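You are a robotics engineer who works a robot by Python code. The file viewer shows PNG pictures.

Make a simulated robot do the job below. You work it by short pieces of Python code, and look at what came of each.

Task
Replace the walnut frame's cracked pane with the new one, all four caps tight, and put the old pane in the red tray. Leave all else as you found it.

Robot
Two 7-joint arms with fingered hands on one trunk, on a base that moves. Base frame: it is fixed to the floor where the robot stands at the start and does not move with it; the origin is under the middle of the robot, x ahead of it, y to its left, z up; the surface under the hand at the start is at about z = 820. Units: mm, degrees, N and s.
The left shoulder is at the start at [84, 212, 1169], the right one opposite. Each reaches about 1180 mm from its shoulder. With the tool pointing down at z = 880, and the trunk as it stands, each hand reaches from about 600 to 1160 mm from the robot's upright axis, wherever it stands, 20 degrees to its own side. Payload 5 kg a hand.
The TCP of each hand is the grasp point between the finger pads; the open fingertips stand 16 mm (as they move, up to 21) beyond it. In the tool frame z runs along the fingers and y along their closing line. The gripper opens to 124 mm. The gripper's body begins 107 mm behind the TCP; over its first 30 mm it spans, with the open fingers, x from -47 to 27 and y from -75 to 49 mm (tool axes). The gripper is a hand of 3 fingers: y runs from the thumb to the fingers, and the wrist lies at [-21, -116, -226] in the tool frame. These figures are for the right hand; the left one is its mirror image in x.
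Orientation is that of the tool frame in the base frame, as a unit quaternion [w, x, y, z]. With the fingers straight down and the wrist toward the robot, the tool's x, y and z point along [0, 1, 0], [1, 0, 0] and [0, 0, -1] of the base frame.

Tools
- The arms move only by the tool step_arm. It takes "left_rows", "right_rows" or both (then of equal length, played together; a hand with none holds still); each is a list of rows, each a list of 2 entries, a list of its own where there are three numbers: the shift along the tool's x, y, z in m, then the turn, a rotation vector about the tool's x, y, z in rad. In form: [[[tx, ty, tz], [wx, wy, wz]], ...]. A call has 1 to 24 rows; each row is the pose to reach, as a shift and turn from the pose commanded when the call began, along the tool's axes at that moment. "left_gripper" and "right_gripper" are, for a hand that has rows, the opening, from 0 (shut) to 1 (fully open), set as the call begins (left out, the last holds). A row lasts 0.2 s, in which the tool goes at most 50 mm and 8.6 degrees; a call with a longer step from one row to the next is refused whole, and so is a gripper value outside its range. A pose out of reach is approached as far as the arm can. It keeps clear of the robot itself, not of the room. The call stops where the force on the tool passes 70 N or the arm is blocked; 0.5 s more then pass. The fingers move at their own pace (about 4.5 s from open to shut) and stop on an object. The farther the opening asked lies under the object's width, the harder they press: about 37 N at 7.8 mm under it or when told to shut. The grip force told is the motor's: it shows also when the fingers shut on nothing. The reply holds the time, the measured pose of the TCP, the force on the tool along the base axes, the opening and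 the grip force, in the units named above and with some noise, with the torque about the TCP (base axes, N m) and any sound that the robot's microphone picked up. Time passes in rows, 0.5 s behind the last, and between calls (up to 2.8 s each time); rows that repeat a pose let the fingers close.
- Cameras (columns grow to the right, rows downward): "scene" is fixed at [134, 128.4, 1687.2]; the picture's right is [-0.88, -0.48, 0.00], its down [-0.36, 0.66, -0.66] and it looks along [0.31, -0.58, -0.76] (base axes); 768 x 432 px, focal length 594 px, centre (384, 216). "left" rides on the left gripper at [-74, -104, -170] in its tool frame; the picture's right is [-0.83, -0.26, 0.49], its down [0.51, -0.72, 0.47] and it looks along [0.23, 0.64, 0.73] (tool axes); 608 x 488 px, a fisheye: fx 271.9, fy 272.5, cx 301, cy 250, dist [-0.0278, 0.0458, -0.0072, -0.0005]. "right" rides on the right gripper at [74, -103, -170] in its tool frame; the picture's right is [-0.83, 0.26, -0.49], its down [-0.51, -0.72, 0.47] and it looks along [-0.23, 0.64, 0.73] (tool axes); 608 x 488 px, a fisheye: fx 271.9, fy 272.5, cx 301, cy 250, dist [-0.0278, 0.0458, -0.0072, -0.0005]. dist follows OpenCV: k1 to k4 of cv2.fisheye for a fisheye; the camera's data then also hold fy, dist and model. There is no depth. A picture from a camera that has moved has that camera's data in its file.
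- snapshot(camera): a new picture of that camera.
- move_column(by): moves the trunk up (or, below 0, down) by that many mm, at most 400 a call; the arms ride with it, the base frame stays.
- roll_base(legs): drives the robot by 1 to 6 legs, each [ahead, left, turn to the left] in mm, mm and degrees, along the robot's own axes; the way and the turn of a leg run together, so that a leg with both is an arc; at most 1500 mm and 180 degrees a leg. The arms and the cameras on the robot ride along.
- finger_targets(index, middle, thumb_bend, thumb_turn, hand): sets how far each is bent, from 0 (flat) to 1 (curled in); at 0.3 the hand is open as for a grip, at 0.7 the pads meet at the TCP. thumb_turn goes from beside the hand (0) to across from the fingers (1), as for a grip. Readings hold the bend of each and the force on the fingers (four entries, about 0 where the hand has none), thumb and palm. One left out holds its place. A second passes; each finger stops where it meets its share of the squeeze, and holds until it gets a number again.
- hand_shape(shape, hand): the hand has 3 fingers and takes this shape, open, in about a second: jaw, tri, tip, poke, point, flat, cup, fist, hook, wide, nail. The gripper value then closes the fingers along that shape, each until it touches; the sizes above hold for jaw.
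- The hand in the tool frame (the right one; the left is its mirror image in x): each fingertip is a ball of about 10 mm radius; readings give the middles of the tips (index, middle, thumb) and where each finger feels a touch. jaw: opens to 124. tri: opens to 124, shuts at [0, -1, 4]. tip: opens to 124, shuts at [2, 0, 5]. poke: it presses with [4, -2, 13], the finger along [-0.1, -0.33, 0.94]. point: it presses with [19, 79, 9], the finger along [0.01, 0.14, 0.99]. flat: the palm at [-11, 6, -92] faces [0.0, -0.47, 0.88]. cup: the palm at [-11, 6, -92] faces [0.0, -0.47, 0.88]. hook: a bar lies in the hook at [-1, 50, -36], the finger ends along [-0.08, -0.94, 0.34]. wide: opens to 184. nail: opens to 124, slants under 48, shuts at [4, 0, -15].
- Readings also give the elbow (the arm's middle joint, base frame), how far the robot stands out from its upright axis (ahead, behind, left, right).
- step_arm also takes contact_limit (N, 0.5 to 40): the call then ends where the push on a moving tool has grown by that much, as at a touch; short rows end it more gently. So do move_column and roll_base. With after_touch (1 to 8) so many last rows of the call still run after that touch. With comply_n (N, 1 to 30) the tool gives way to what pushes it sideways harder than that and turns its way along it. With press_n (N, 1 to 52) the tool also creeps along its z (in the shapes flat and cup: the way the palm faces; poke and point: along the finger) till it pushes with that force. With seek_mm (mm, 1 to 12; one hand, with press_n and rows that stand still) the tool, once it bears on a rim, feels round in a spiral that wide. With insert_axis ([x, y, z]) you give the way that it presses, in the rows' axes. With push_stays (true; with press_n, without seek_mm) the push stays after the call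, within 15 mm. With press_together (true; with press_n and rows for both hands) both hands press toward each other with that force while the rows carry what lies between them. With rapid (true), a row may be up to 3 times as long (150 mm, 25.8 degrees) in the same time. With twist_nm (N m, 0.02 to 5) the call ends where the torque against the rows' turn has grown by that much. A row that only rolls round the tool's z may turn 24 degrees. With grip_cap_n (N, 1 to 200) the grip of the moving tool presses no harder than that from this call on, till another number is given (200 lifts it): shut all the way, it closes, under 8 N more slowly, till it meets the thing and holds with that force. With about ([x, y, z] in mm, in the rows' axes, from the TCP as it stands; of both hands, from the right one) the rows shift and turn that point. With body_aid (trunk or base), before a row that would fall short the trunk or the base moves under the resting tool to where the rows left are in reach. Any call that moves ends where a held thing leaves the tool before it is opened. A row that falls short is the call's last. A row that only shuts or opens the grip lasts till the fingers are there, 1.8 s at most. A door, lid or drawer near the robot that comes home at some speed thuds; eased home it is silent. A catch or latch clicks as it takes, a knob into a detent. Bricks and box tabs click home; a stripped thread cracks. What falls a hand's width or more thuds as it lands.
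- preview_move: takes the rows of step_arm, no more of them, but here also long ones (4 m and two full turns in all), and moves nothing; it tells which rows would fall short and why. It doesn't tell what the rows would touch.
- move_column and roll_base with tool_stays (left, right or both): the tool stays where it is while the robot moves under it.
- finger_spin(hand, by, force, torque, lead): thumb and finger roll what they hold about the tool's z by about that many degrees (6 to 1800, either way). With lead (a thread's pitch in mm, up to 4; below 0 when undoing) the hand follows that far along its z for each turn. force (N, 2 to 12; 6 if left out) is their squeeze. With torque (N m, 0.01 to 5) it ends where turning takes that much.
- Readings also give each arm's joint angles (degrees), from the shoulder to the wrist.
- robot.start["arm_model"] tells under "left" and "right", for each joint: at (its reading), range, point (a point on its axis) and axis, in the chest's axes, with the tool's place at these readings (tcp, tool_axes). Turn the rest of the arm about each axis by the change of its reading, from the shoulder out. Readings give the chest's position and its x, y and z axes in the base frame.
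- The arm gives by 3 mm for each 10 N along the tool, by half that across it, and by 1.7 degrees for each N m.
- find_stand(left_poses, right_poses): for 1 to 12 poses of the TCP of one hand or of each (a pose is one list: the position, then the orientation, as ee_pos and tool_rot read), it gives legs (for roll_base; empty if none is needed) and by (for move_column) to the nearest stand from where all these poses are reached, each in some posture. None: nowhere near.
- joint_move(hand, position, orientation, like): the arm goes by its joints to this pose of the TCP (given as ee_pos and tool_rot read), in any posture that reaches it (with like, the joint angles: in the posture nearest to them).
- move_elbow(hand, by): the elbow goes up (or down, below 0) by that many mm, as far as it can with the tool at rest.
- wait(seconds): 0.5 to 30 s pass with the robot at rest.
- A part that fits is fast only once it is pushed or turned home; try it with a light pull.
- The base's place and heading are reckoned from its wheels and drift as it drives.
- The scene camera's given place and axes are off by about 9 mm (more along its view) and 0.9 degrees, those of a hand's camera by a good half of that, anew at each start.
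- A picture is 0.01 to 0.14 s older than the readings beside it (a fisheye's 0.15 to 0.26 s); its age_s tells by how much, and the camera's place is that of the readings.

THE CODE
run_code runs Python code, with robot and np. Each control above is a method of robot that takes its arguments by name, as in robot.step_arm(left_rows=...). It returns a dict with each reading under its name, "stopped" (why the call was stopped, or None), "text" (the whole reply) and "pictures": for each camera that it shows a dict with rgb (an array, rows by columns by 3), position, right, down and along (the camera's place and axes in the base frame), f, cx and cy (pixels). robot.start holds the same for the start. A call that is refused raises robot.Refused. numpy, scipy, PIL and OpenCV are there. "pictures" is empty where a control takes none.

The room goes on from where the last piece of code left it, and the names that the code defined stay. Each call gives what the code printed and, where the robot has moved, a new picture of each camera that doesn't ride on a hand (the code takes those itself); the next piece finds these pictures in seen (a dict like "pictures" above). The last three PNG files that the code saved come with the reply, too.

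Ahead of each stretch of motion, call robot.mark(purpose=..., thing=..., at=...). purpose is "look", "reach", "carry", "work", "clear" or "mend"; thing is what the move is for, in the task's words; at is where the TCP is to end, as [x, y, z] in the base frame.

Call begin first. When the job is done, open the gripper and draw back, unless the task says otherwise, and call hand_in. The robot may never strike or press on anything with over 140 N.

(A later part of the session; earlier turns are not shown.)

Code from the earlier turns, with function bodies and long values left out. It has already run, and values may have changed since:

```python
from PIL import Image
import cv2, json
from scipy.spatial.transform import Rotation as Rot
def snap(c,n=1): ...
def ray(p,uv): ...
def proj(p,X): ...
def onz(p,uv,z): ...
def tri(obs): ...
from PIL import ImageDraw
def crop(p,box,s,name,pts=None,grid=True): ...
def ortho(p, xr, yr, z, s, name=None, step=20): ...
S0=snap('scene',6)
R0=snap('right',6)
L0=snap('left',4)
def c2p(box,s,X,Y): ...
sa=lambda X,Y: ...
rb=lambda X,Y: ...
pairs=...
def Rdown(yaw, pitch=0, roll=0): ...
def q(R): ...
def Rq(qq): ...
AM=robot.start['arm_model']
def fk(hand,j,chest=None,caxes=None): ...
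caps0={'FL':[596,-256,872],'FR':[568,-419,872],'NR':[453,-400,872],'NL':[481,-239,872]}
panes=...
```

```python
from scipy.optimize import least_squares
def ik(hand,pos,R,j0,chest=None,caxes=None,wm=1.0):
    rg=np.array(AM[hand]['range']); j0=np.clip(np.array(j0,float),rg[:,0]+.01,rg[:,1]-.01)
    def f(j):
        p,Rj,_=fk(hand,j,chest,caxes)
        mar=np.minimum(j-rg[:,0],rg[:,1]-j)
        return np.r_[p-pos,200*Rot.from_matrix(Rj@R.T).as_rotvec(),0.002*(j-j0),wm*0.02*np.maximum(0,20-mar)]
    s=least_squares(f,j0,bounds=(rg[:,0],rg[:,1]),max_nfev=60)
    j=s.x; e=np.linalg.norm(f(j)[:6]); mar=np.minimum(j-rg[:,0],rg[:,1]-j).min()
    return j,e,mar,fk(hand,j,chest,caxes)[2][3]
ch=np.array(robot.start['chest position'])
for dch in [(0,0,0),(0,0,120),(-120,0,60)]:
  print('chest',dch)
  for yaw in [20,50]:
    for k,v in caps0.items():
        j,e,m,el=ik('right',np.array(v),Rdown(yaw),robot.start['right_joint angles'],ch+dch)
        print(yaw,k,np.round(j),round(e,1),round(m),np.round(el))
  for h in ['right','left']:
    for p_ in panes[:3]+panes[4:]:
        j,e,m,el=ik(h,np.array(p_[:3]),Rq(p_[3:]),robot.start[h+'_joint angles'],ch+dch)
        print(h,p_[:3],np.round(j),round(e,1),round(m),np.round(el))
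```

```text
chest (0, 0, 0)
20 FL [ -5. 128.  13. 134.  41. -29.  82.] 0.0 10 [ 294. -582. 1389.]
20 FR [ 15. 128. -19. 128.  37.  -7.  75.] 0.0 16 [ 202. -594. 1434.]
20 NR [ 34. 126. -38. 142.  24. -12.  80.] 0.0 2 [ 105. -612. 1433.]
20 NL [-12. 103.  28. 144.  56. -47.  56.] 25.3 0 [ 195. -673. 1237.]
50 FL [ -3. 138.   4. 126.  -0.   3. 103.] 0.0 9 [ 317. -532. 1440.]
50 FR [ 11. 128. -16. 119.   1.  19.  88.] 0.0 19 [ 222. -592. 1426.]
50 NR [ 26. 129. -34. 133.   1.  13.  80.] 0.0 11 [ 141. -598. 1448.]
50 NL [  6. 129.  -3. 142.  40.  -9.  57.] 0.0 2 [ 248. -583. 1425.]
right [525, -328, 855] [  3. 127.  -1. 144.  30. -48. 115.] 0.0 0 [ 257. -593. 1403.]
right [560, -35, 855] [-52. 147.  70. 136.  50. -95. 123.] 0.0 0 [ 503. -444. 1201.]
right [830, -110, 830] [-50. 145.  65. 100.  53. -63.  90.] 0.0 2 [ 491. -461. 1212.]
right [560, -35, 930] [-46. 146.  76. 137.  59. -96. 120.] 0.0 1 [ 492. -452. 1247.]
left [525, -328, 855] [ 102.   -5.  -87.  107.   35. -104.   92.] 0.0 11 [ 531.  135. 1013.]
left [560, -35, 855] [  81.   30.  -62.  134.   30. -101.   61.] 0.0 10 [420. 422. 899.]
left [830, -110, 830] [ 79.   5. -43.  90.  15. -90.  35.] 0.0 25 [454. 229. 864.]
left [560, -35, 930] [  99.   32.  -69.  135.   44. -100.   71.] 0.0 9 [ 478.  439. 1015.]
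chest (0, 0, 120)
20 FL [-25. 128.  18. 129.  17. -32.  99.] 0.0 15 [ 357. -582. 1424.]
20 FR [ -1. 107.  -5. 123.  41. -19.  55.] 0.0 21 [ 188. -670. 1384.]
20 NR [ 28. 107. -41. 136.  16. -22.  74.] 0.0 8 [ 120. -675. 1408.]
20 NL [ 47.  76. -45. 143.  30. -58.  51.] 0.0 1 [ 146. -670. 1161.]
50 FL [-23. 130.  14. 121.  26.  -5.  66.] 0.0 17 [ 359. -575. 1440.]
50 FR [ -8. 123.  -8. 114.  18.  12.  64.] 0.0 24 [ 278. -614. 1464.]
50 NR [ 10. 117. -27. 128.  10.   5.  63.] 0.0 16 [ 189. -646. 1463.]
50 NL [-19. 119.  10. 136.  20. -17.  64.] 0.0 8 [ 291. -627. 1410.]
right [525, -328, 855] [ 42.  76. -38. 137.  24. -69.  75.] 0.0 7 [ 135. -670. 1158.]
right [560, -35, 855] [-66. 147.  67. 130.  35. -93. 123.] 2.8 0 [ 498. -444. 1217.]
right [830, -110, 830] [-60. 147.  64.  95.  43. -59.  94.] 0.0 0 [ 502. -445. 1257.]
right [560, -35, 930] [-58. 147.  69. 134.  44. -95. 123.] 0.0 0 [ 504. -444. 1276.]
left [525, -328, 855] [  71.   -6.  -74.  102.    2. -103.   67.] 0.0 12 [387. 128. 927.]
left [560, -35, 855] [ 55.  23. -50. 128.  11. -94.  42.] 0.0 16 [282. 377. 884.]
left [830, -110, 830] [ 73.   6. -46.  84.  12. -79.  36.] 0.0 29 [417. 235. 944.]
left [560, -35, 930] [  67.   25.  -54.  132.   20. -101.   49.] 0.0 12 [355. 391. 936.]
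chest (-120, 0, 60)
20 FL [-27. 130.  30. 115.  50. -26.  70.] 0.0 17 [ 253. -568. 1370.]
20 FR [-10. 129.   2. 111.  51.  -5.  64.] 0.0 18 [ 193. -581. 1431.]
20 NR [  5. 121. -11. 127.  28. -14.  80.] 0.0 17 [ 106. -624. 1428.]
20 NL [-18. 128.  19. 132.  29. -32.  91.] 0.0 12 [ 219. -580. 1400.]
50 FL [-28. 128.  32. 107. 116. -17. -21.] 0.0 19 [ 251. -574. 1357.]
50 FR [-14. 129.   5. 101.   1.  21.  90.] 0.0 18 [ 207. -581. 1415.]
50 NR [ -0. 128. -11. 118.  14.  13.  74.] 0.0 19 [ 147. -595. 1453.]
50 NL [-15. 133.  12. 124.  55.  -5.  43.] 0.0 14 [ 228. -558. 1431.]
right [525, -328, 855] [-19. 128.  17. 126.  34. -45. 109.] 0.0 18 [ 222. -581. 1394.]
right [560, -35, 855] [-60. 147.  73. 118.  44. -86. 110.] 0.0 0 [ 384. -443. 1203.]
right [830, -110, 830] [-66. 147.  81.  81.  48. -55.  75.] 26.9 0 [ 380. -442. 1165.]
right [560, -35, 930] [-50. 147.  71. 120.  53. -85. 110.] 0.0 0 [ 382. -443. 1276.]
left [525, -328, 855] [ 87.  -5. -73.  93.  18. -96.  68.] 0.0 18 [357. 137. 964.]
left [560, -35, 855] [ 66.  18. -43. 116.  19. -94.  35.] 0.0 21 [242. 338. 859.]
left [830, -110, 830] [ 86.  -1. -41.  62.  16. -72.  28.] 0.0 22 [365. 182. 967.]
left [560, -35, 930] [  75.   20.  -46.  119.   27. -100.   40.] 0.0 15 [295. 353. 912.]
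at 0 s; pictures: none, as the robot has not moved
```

```python
for z in [820,750,650]:
    pp=[onz(L0,np.array(u)/2,z) for u in [(426,762),(530,758),(538,963),(426,942)]]
    print(z,np.round(pp),np.linalg.norm(pp[1]-pp[2]),np.linalg.norm(pp[0]-pp[1]))
for dch in [(-150,0,0),(-150,-60,0),(-200,-60,0)]:
  print('chest',dch)
  for yaw in [35]:
    for k,v in list(caps0.items())+[('park',[410,-280,830]),('park2',[690,-300,830])]:
        j,e,m,el=ik('right',np.array(v),Rdown(yaw),robot.start['right_joint angles'],ch+dch)
        print(yaw,k,np.round(j),round(e,1),round(m),np.round(el))
  for h in ['left']:
    for p_ in panes:
        j,e,m,el=ik(h,np.array(p_[:3]),Rq(p_[3:]),robot.start[h+'_joint angles'],ch+dch)
        print(h,p_[:3],np.round(j),round(e,1),round(m),np.round(el))
crop(S0,(40,300,290,432),5,'a.png')
crop(R0,(0,60,120,210),8,'b.png')
crop(R0,(235,160,365,330),7,'c.png')
```

```text
820 [[937. 347. 820.]
 [900. 209. 820.]
 [707. 256. 820.]
 [741. 394. 820.]] 198.67962862479965 143.28085083111225
750 [[967. 418. 750.]
 [924. 257. 750.]
 [699. 311. 750.]
 [738. 473. 750.]] 231.54251615725718 166.9804244562962
650 [[1009.  518.  650.]
 [ 957.  324.  650.]
 [ 687.  390.  650.]
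 [ 734.  584.  650.]] 278.48949834648215 200.83695820655896
chest (-150, 0, 0)
35 FL [-23. 129.  34. 108.  91. -22.  18.] 0.0 18 [ 211. -571. 1325.]
35 FR [ -7. 131.   3. 103. -12.  15. 119.] 0.0 16 [ 162. -569. 1393.]
35 NR [  7. 131. -12. 121.   5.   6.  99.] 0.0 16 [  99. -575. 1435.]
35 NL [-10. 129.  18. 126.  60. -18.  52.] 0.0 18 [ 167. -575. 1379.]
35 park [ -4. 128.   3. 133.  26. -14.  79.] 0.0 11 [ 136. -589. 1385.]
35 park2 [-34. 133.  38.  90. 118. -21. -12.] 0.0 14 [ 261. -544. 1281.]
left [525, -328, 855] [ 96.  -5. -74.  91.  27. -96.  70.] 0.0 18 [365. 140. 971.]
left [560, -35, 855] [ 75.  20. -46. 114.  26. -96.  38.] 0.0 19 [268. 351. 854.]
left [830, -110, 830] [ 91.  -3. -39.  57.  18. -74.  26.] 0.0 20 [359. 167. 951.]
left [525, -328, 930] [107.  -4. -77.  92.  39. -96.  75.] 0.0 19 [ 396.  145. 1058.]
left [560, -35, 930] [  82.   19.  -44.  115.   32. -102.   40.] 0.0 13 [305. 344. 895.]
chest (-150, -60, 0)
35 FL [-30. 131.  43. 110.  80. -27.  31.] 0.0 16 [ 237. -619. 1303.]
35 FR [ -8. 137.   4. 108.  -4.   9. 117.] 0.0 10 [ 190. -594. 1415.]
35 NR [  3. 134.  -6. 125.  29.  -0.  80.] 0.0 13 [ 126. -615. 1443.]
35 NL [-18. 130.  30. 128.  56. -26.  59.] 0.0 16 [ 199. -628. 1350.]
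35 park [-12. 128.  15. 135.  30. -23.  79.] 0.0 9 [ 170. -642. 1362.]
35 park2 [-35. 138.  39.  92. 107. -20.   2.] 0.0 9 [ 284. -577. 1289.]
left [525, -328, 855] [  89.    0.  -67.   98.   21. -100.   63.] 0.0 15 [343. 120. 920.]
left [560, -35, 855] [ 72.  24. -40. 117.  29. -95.  34.] 0.0 20 [242. 329. 846.]
left [830, -110, 830] [ 89.   2. -38.  63.  20. -75.  23.] 0.0 25 [353. 150. 936.]
left [525, -328, 930] [104.   2. -74.  99.  37. -99.  73.] 0.0 16 [ 394.  138. 1031.]
left [560, -35, 930] [ 83.  28. -44. 118.  38. -99.  41.] 0.0 16 [289. 352. 915.]
chest (-200, -60, 0)
35 FL [-37. 132.  52. 102.  86. -30.  21.] 0.0 15 [ 208. -611. 1270.]
35 FR [-21. 125.  27. 100. 119. -22. -16.] 0.0 22 [ 133. -653. 1320.]
35 NR [ -2. 137.  -1. 118.   7.   3. 104.] 0.0 10 [ 110. -599. 1437.]
35 NL [-24. 130.  37. 120.  66. -27.  48.] 0.0 17 [ 169. -623. 1329.]
35 park [-16. 129.  20. 128.  42. -21.  69.] 0.0 16 [ 139. -635. 1350.]
35 park2 [-40. 140.  45.  82. 117. -23.  -8.] 0.0 7 [ 257. -557. 1265.]
left [525, -328, 855] [ 88.  -2. -63.  91.  20. -96.  57.] 0.0 19 [291. 107. 919.]
left [560, -35, 855] [ 73.  20. -37. 109.  27. -94.  28.] 0.0 21 [205. 298. 844.]
left [830, -110, 830] [ 95.  -2. -36.  47.  21. -68.  19.] 0.0 21 [325. 118. 982.]
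left [525, -328, 930] [102.   1. -70.  92.  34. -97.  66.] 0.0 18 [ 339.  128. 1019.]
left [560, -35, 930] [ 83.  24. -42. 110.  36. -97.  35.] 0.0 18 [250. 327. 913.]
at 0 s; pictures: a.png, b.png, c.png
```

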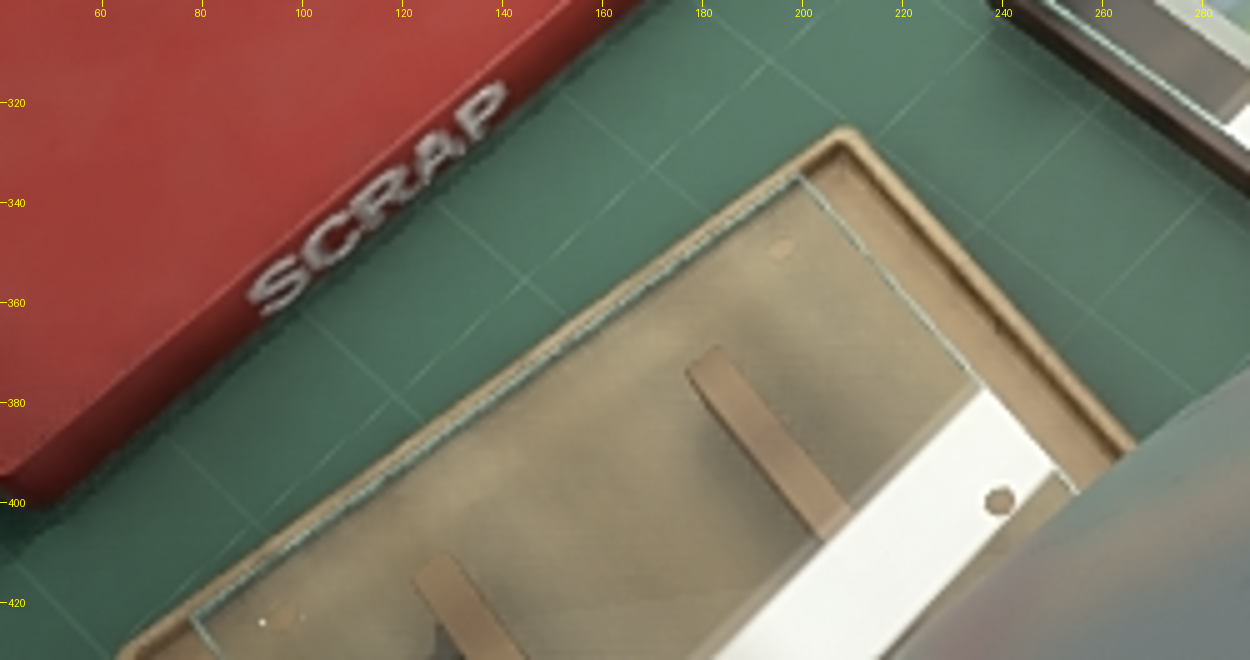

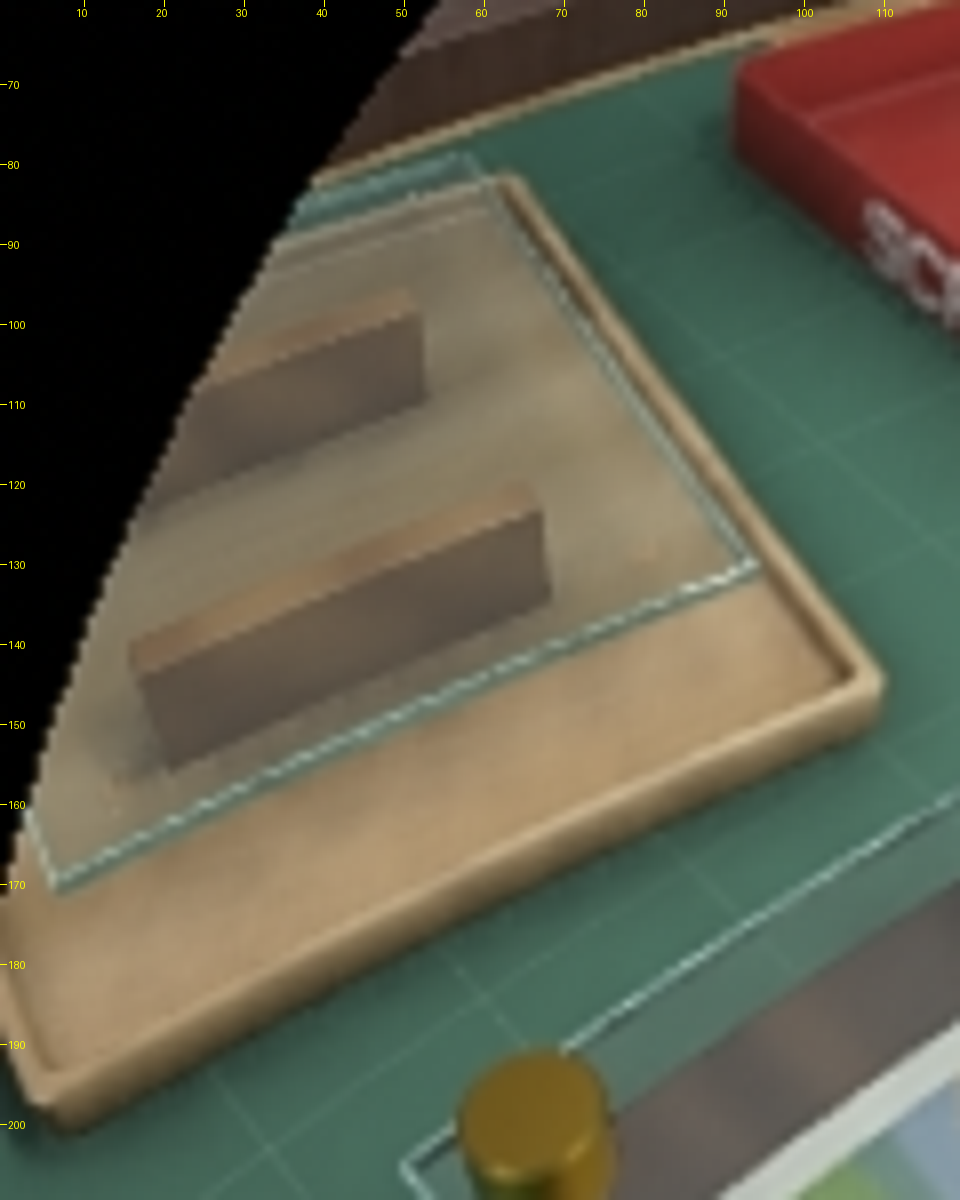

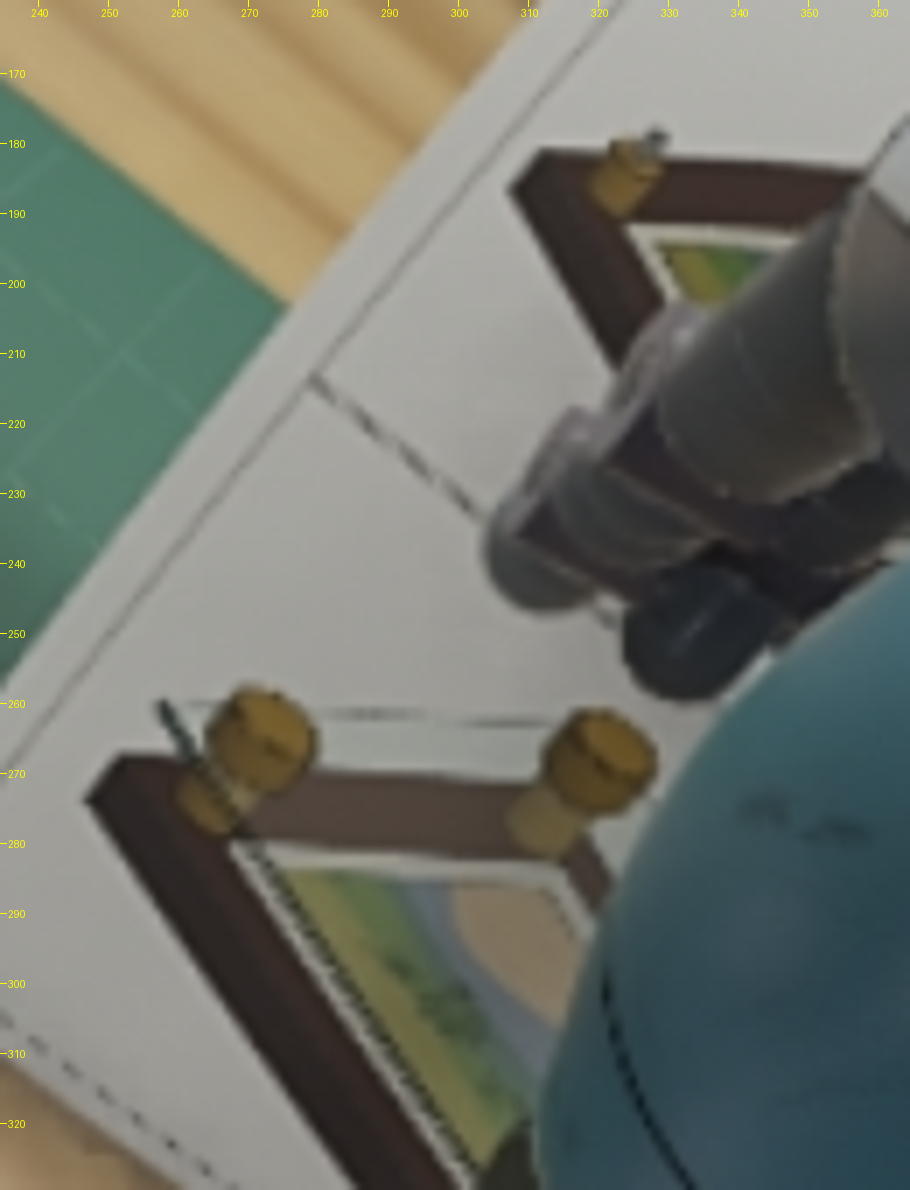

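```python
LAST=dict(robot.start)
def show(r,hands=('left','right')):
    global LAST
    if 'left_ee_pos' in r or 'right_ee_pos' in r: LAST.update({k:v for k,v in r.items() if k!='pictures'})
    out=[]
    for l in r['text'].split('\n'):
        if any(l.startswith(h+'_') for h in ('left','right') if h not in hands): continue
        if l.startswith(('stands out','chest axes','trunk travel')): continue
        out.append(l)
    print(' | '.join(out)); print()
    return r
robot.mark(purpose='reach',thing='caps of the walnut frame',at=[320,-518,981])
r=show(robot.roll_base(legs=[[-140,0,0]]))
S1=snap('scene',6);R1=snap('right',6);L1=snap('left',6)
for p in (S1,R1,L1): print({k:v for k,v in p.items() if k in('position','right','down','along')})
def save(p,name,s=2):
    im=Image.fromarray(p['rgb']); im.resize((im.width*s,im.height*s),Image.LANCZOS).save(name)
save(R1,'a.png');save(L1,'b.png')
```

```text
t: 2.0 | left_ee_pos: [721.5, -3.6, 1074.2] | left_tool_rot: [0.0, 0.707, 0.707, -0.001] | left_contact_force: [0.8, 0.7, 0.6] | left_torque: [0.01, -0.03, -0.01] | left_gripper_width: 123.6 | left_grasp_force: 0.1 | left_shape: jaw | left_bend: [0.3, 0.3, 0.3, 0.97] | left_finger forces: [0.1, 0.0, 0.0, 0.0, 0.1, 0.0] | left_fingertips: [[-8.7, 71.3, 4.1], [16.2, 71.2, 4.6], [0.2, -71.4, 1.6]] | left_joint angles: [96.5, 6.7, -32.5, 89.9, 20.8, -109.4, 34.5] | left_elbow: [388.2, 249.2, 993.0] | right_ee_pos: [317.4, -518.8, 979.1] | right_tool_rot: [-0.001, 0.707, 0.707, 0.0] | right_contact_force: [0.8, -0.2, 0.4] | right_torque: [0.02, 0.02, 0.0] | right_gripper_width: 123.5 | right_grasp_force: 0.1 | right_shape: jaw | right_bend: [0.3, 0.3, 0.3, 0.97] | right_finger forces: [0.0, 0.1, 0.0, 0.0, 0.0, 0.0] | right_fingertips: [[9.0, 70.9, 4.7], [-16.4, 72.5, 5.7], [0.0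, -71.8, 2.2]] | right_joint angles: [39.3, 144.9, -45.6, 134.9, 35.9, 0.4, 89.1] | right_elbow: [-80.7, -506.4, 1543.7] | robot x, y, heading: [-141.2, 0.5, -0.1] | chest position: [-73.8, -0.3, 1179.4]

{'position': array([ 134. ,  128.4, 1687.2]), 'right': array([-0.88, -0.48,  0.  ]), 'down': array([-0.36,  0.66, -0.66]), 'along': array([ 0.31, -0.58, -0.76])}
{'position': array([ 213.7, -445.6, 1149.2]), 'right': array([ 0.26, -0.83,  0.49]), 'down': array([-0.72, -0.51, -0.47]), 'along': array([ 0.64, -0.23, -0.73])}
{'position': array([ 616.8,  -78.1, 1243.1]), 'right': array([-0.26, -0.83, -0.49]), 'down': array([-0.72,  0.51, -0.47]), 'along': array([ 0.64,  0.23, -0.73])}
at 2 s; pictures: scene, a.png, b.png
```

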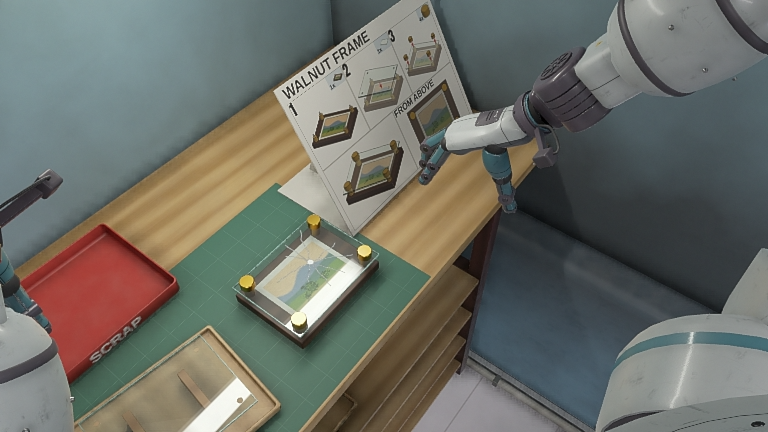

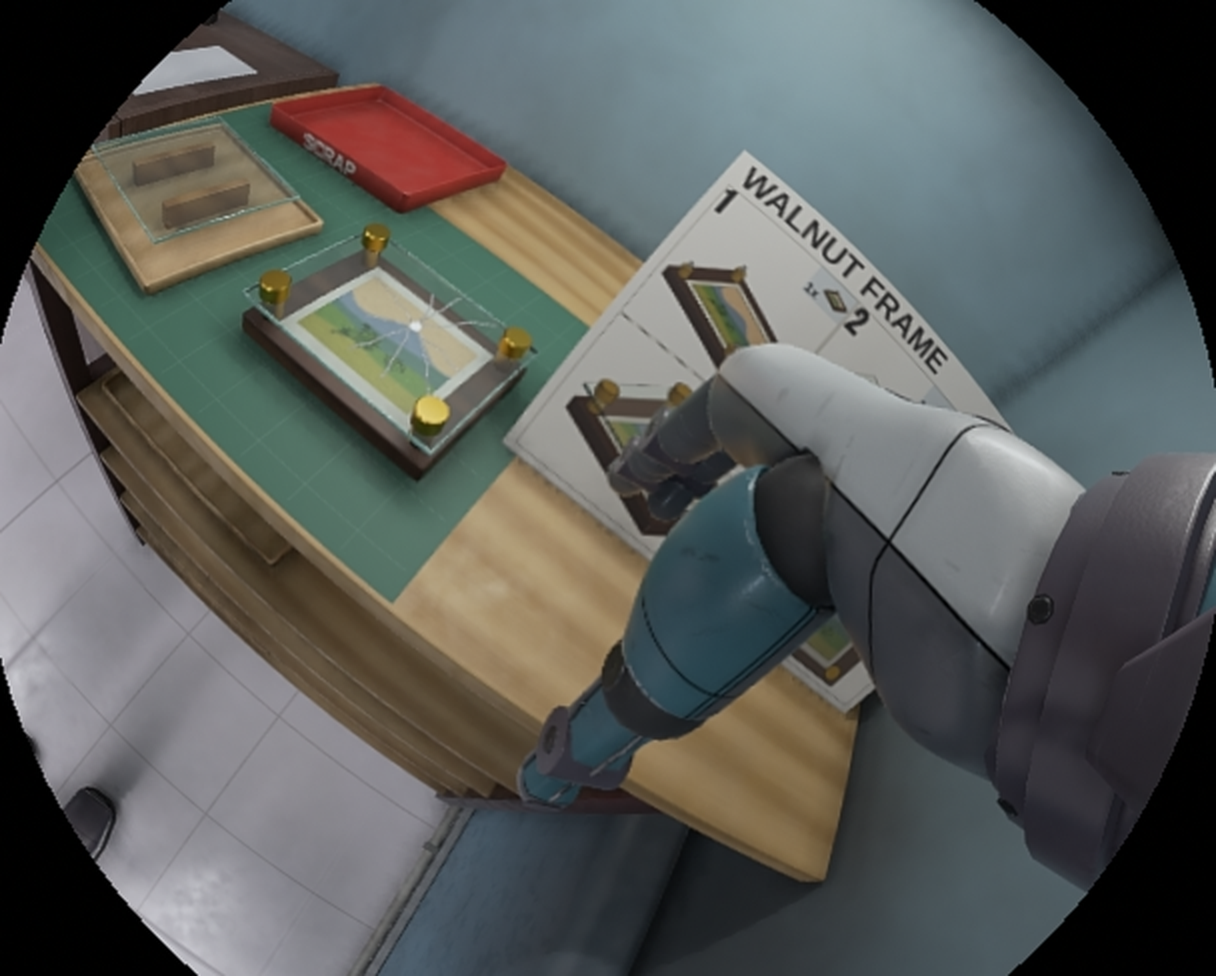

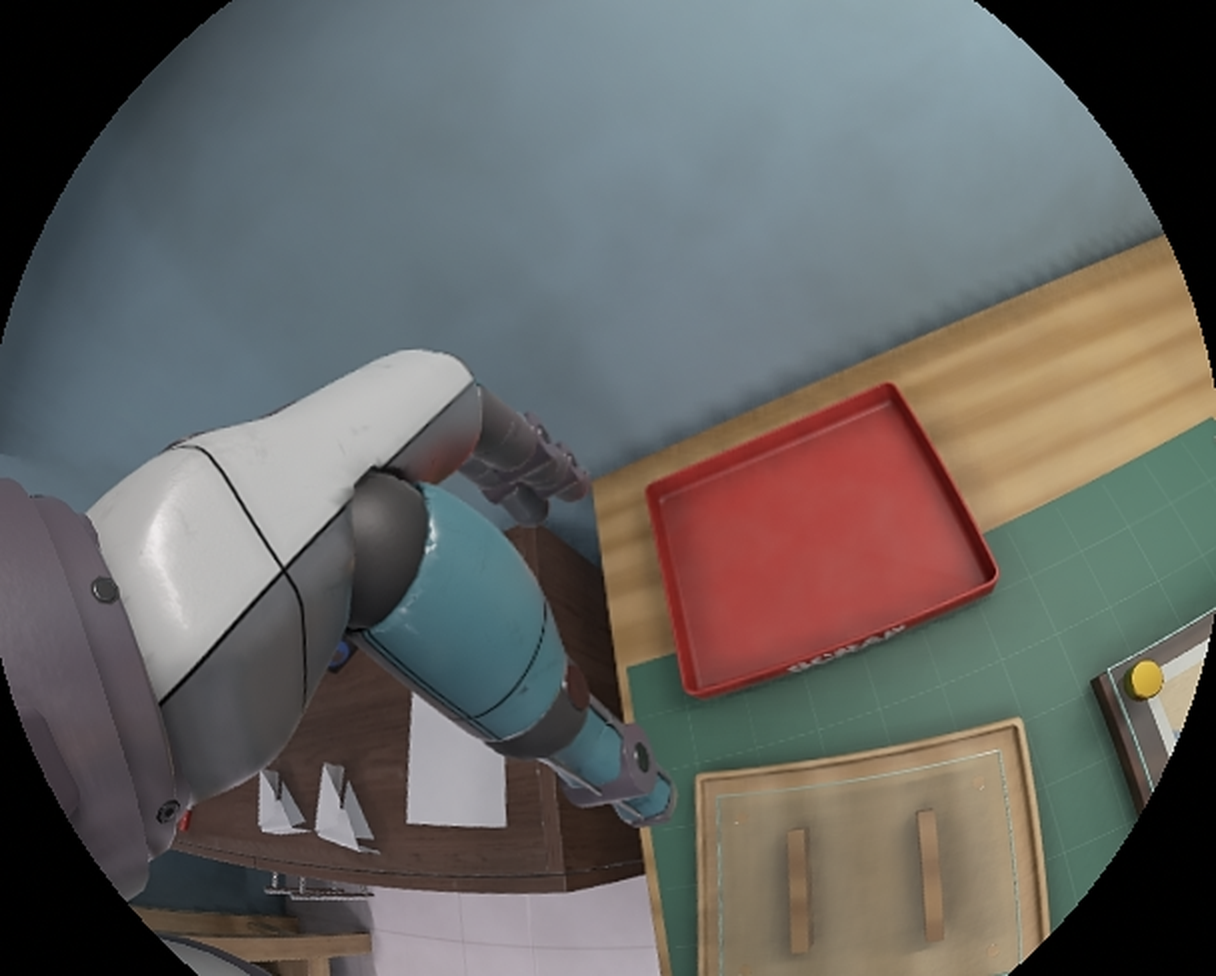

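```python
for i in range(5):
    r=robot.snapshot(camera='right');p=r['pictures']['right'];print(p['position'],np.round(p['right'],4).tolist(),r['taken'] if i==0 else '')
src=np.float32([[272.5,90.7],[424,-14],[473,116],[352.5,236]]);dst=np.float32([[0,0],[1200,0],[1200,850],[0,850]])
Image.fromarray(cv2.warpPerspective(S1['rgb'],cv2.getPerspectiveTransform(src,dst),(1200,850),flags=cv2.INTER_CUBIC)).save('a.png')
crop(R1,(110,100,280,250),7,'b.png')
crop(L1,(300,170,608,488),4,'c.png')
```

```text
[ 213.7 -445.6 1149.2] [0.2619, -0.8303, 0.4919] 
[ 213.7 -445.6 1149.2] [0.2619, -0.8303, 0.4919] 
[ 213.7 -445.6 1149.2] [0.2619, -0.8303, 0.4919] 
[ 213.7 -445.6 1149.2] [0.2619, -0.8303, 0.4919] 
[ 213.7 -445.6 1149.2] [0.2619, -0.8303, 0.4919]
at 2 s; pictures: a.png, b.png, c.png
```

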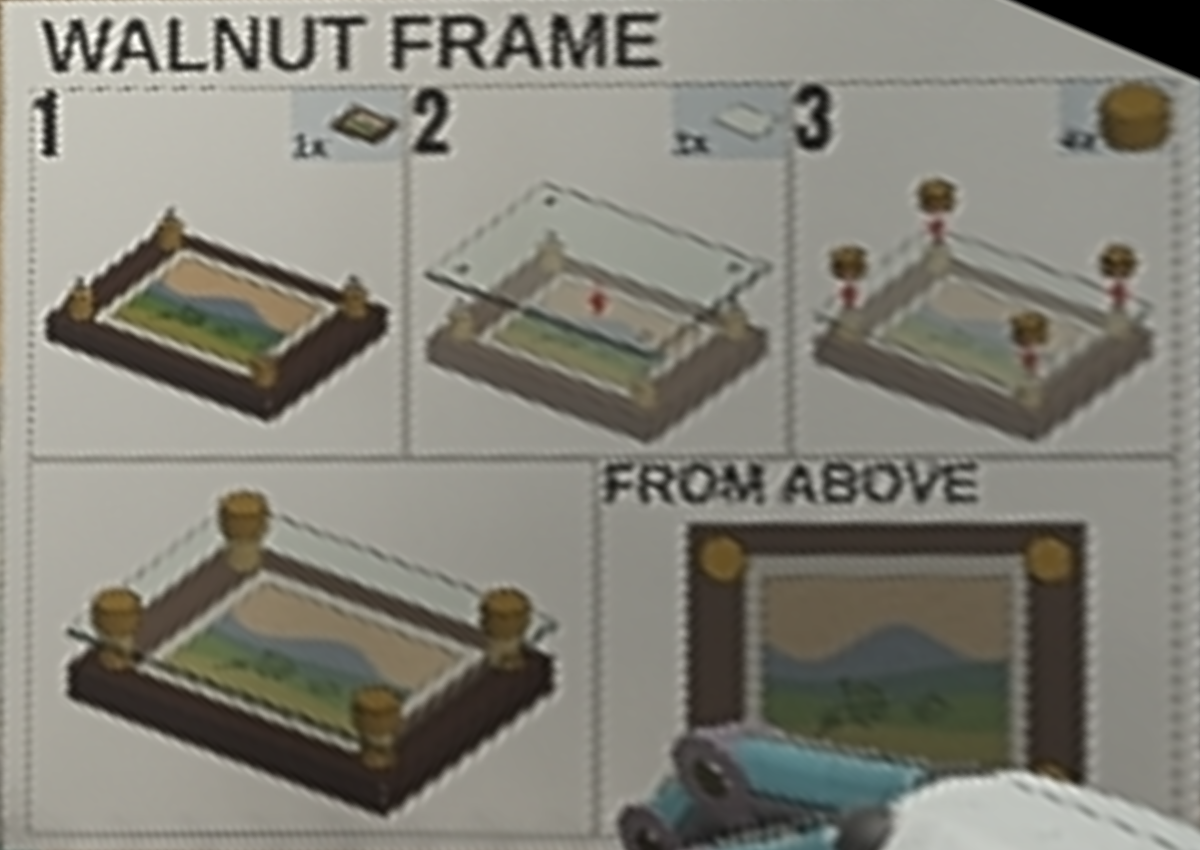

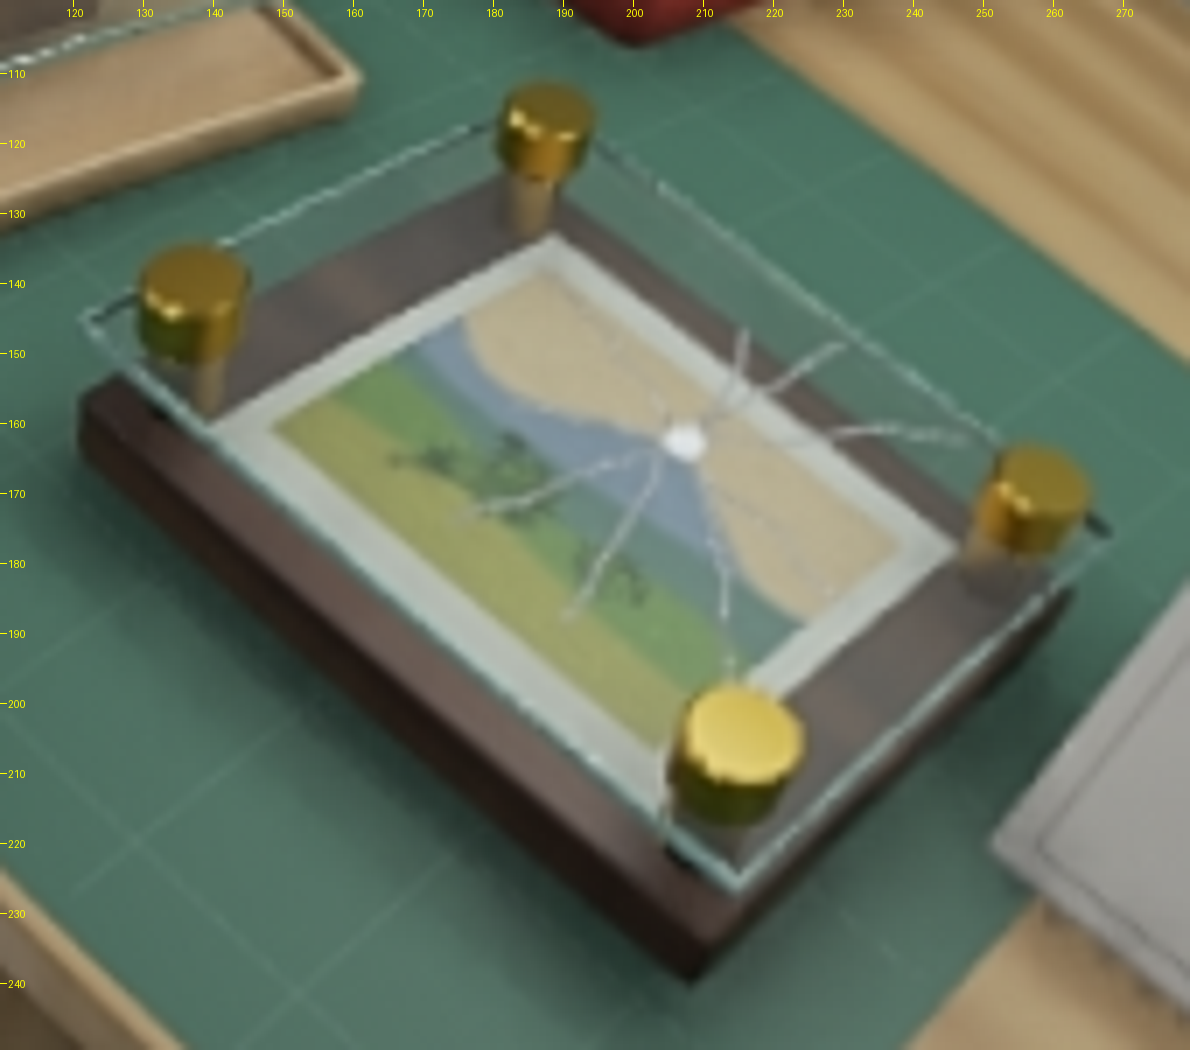

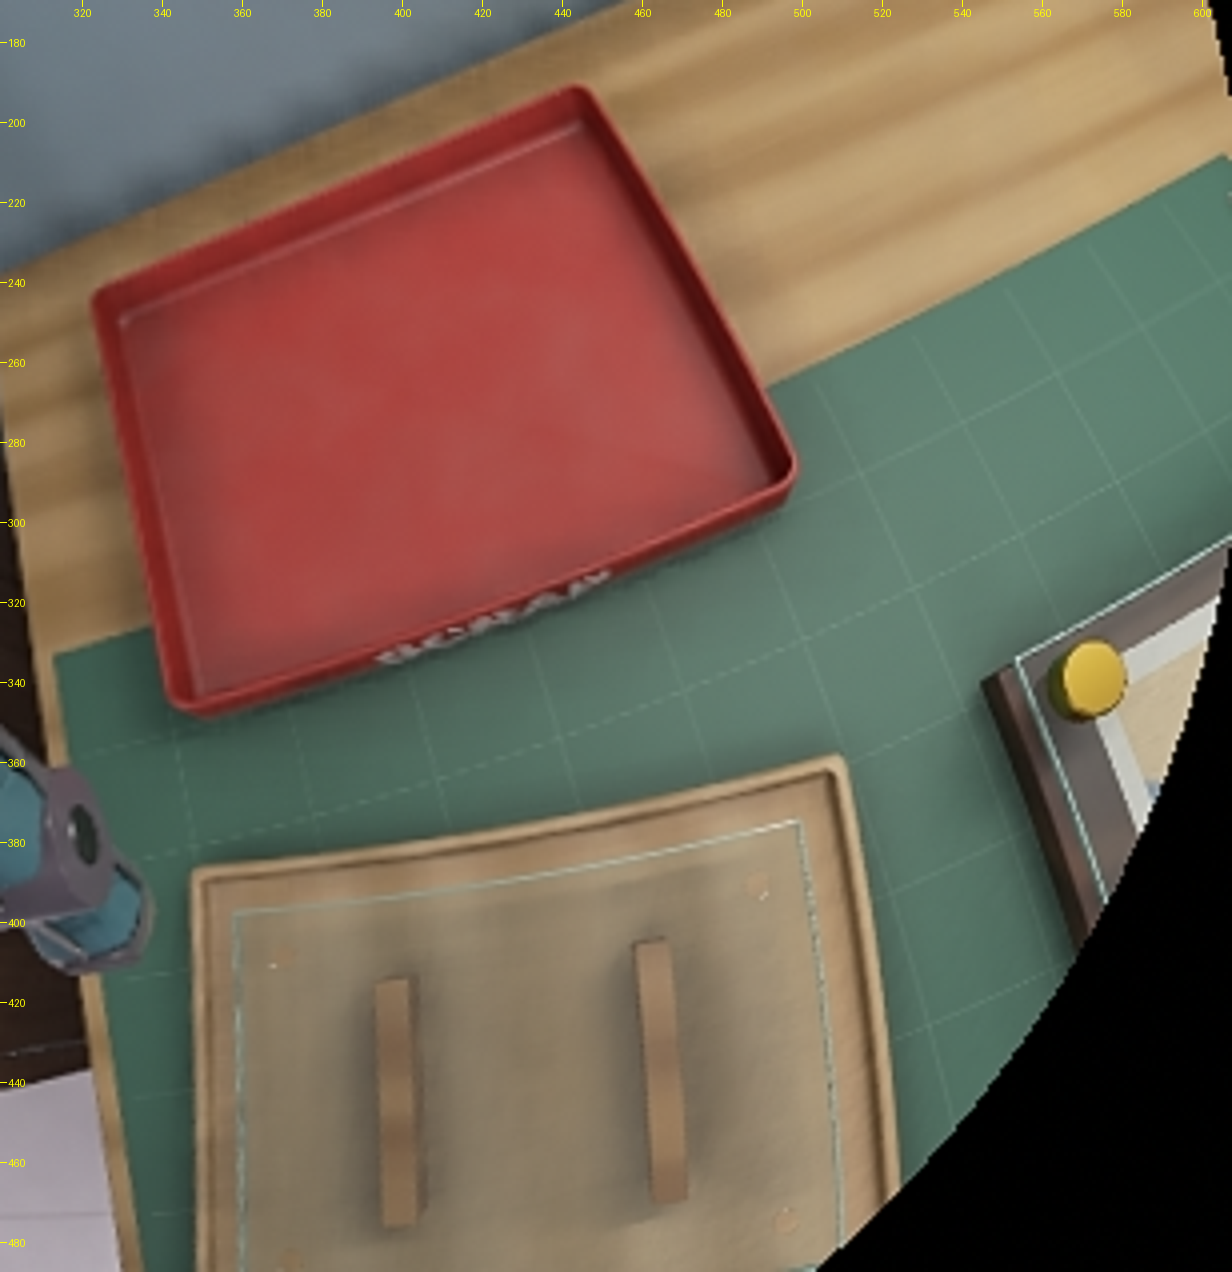

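```python
from scipy.spatial.transform import Slerp
CMD={'right':[np.array([318.2,-518.6,980.0]),Rdown(0)],'left':[np.array([721.7,-4.3,1074.]),Rdown(0)]}
LOG=[]
def rel(h,poses):
    p0,R0_=CMD[h]
    return [[(R0_.T@(np.array(p)-p0)/1000).tolist(),Rot.from_matrix(R0_.T@R).as_rotvec().tolist()] for p,R in poses]
def path(h,wps,R=None,v=38,w=7,n=None,rad=25,rspan=(0,1)):
    p0,Ra=CMD[h]; R=Ra if R is None else R
    pts=[p0]+[np.array(x,float) for x in wps]
    dense=[pts[0]]
    for i in range(1,len(pts)-1):
        a,b,c=pts[i-1],pts[i],pts[i+1]
        la=np.linalg.norm(b-a);lc=np.linalg.norm(c-b)
        s=b+(a-b)/la*min(rad,la/2);e=b+(c-b)/lc*min(rad,lc/2)
        for t in np.linspace(0,1,12): dense.append((1-t)**2*s+2*t*(1-t)*b+t*t*e)
    dense.append(pts[-1]);dense=np.array(dense)
    s=np.r_[0,np.cumsum(np.linalg.norm(np.diff(dense,axis=0),axis=1)+1e-9)];L=s[-1]
    ang=np.degrees(Rot.from_matrix(Ra.T@R).magnitude())
    if n is None: n=int(min(24,max(2,np.ceil(1.3*L/v),np.ceil(1.3*ang/w/(rspan[1]-rspan[0])))))
    t=np.arange(1,n+1)/n; u=0.45*t+0.55*(3*t*t-2*t**3)
    sl=Slerp([0,1],Rot.from_matrix([Ra,R]))
    return [(np.array([np.interp(x*L,s,dense[:,k]) for k in range(3)]),sl(np.clip((x-rspan[0])/(rspan[1]-rspan[0]),0,1)).as_matrix()) for x in u]
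def run(h,poses,grip=None,quiet=False,**kw):
    a={h+'_rows':rel(h,poses)}
    if grip is not None: a[h+'_gripper']=float(grip)
    r=robot.step_arm(**a,**kw)
    CMD[h]=[np.array(poses[-1][0],float),poses[-1][1]]
    LOG.append((h,CMD[h][0].copy(),CMD[h][1].copy(),{k:v for k,v in r.items() if k!='pictures'}))
    show(r,(h,))
    print('  meas-cmd',np.array(r[h+'_ee_pos'])-CMD[h][0],np.degrees(Rot.from_matrix(Rq(r[h+'_tool_rot'])@CMD[h][1].T).as_rotvec()),'stopped:',r['stopped'])
    return r
def prev(h,poses): print(robot.preview_move(**{h+'_rows':rel(h,poses)})['text'])
YR=35
ps=path('right',[[452,-400,935]],Rdown(YR))
prev('right',ps)
robot.mark(purpose='reach',thing='near right cap',at=[452,-400,876])
r=show(robot.hand_shape(shape='tip',hand='right'),('right',))
r=run('right',ps,grip=48/124)
R2=snap('right',6);S2=snap('scene',6);R2['rd']=dict(LAST)
save(R2,'a.png')
```

```text
every row is in reach
right fingertips at the last pose, as now bent (base frame): [[505.0, -352.0, 931.0], [520.0, -372.0, 930.0], [393.0, -441.0, 933.0]]
t: 2.9 | right_ee_pos: [317.0, -518.9, 980.1] | right_tool_rot: [0.0, 0.707, 0.707, 0.0] | right_contact_force: [0.0, 0.1, 0.1] | right_torque: [0.0, -0.03, 0.03] | right_gripper_width: 116.0 | right_grasp_force: 0.1 | right_shape: tip | right_bend: [0.31, 0.9, 0.3, 0.97] | right_finger forces: [0.0, 0.0, 0.0, 0.0, 0.1, 0.1] | right_fingertips: [[-0.2, 70.9, 3.1], [-12.4, -3.4, -50.8], [0.0, -71.8, 2.2]] | right_joint angles: [39.3, 144.9, -45.6, 134.9, 35.9, 0.4, 89.1] | right_elbow: [-80.4, -507.3, 1547.9] | robot x, y, heading: [-141.3, 0.5, -0.1] | chest position: [-75.1, 1.2, 1179.8]

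t: 5.0 | right_ee_pos: [450.7, -400.1, 935.3] | right_tool_rot: [0.0, 0.464, 0.886, 0.0] | right_contact_force: [-0.3, -1.4, -0.5] | right_torque: [0.0, 0.01, 0.01] | right_gripper_width: 46.0 | right_grasp_force: 0.2 | right_shape: tip | right_bend: [0.57, 0.93, 0.54, 1.0] | right_finger forces: [0.0, 0.0, 0.0, 0.0, 0.0, 0.0] | right_fingertips: [[1.0, 28.4, 4.0], [-13.5, -5.0, -57.0], [0.1, -33.2, 3.4]] | right_joint angles: [13.8, 140.2, -17.7, 122.6, 28.5, 12.3, 81.4] | right_elbow: [87.2, -524.9, 1499.5] | right joints allow a turn about the tool's z of: [170.0, -360.0] | robot x, y, heading: [-141.3, 0.5, -0.1] | chest position: [-74.7, 0.0, 1179.8]

  meas-cmd [-1.3 -0.1  0.3] [ 0.    0.   -0.28] stopped: None
at 5 s; pictures: scene, a.png
```

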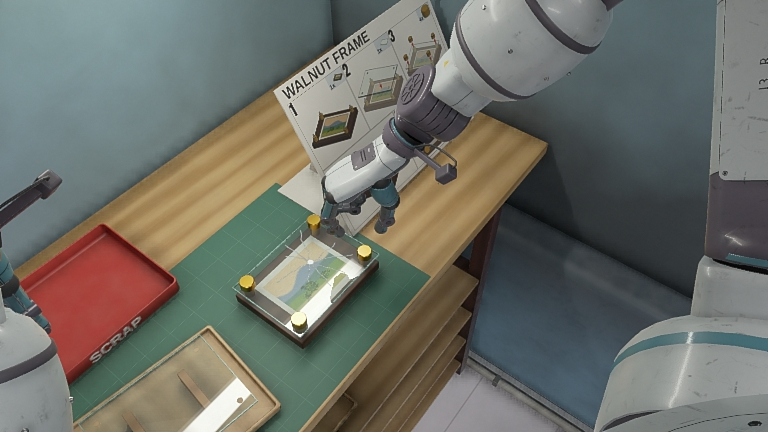

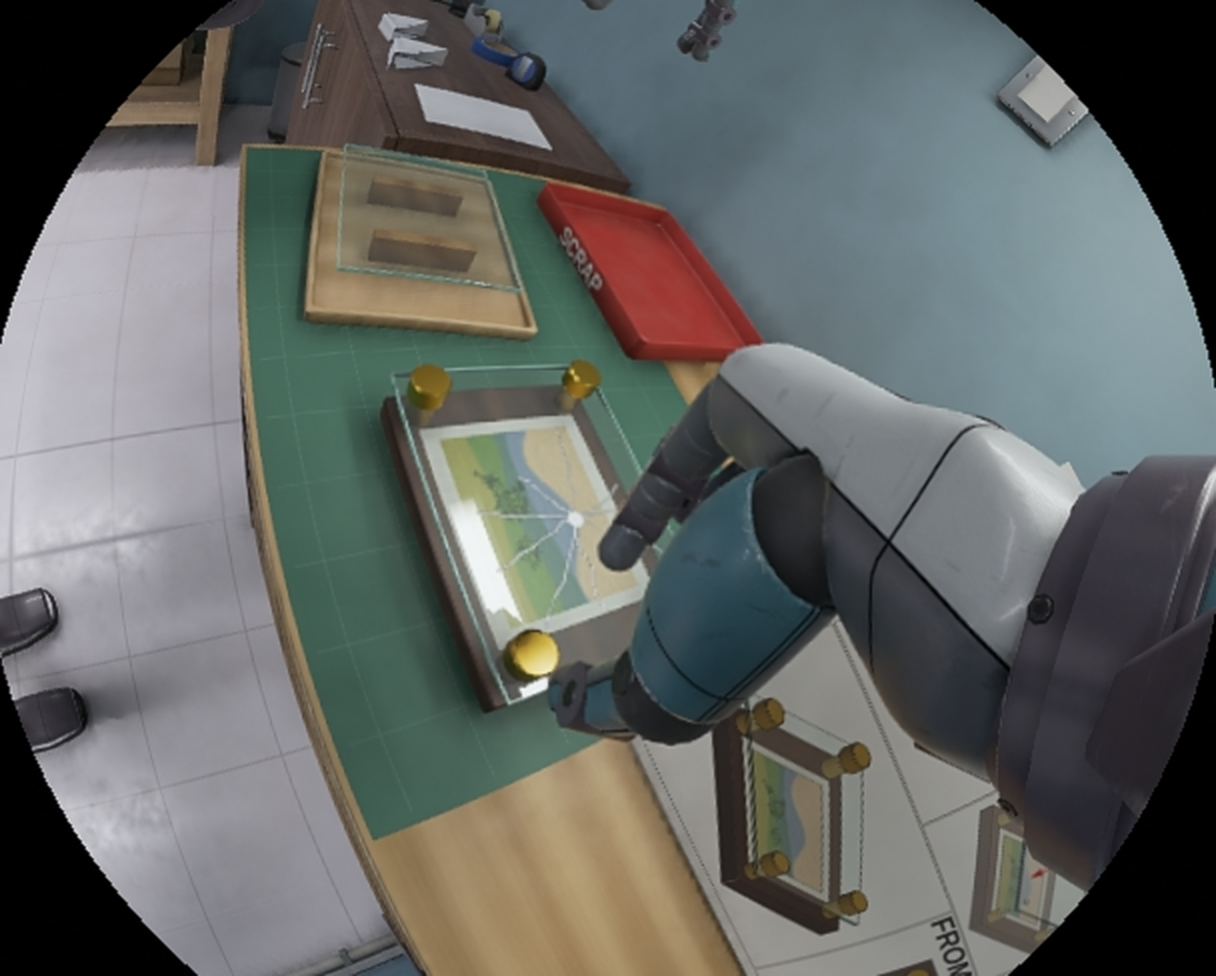

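```python
crop(R2,(180,170,340,370),6,'a.png')
crop(R2,(110,60,390,190),5,'b.png')
crop(S2,(300,190,440,290),9,'c.png')
```

```text
at 5 s; pictures: a.png, b.png, c.png
```

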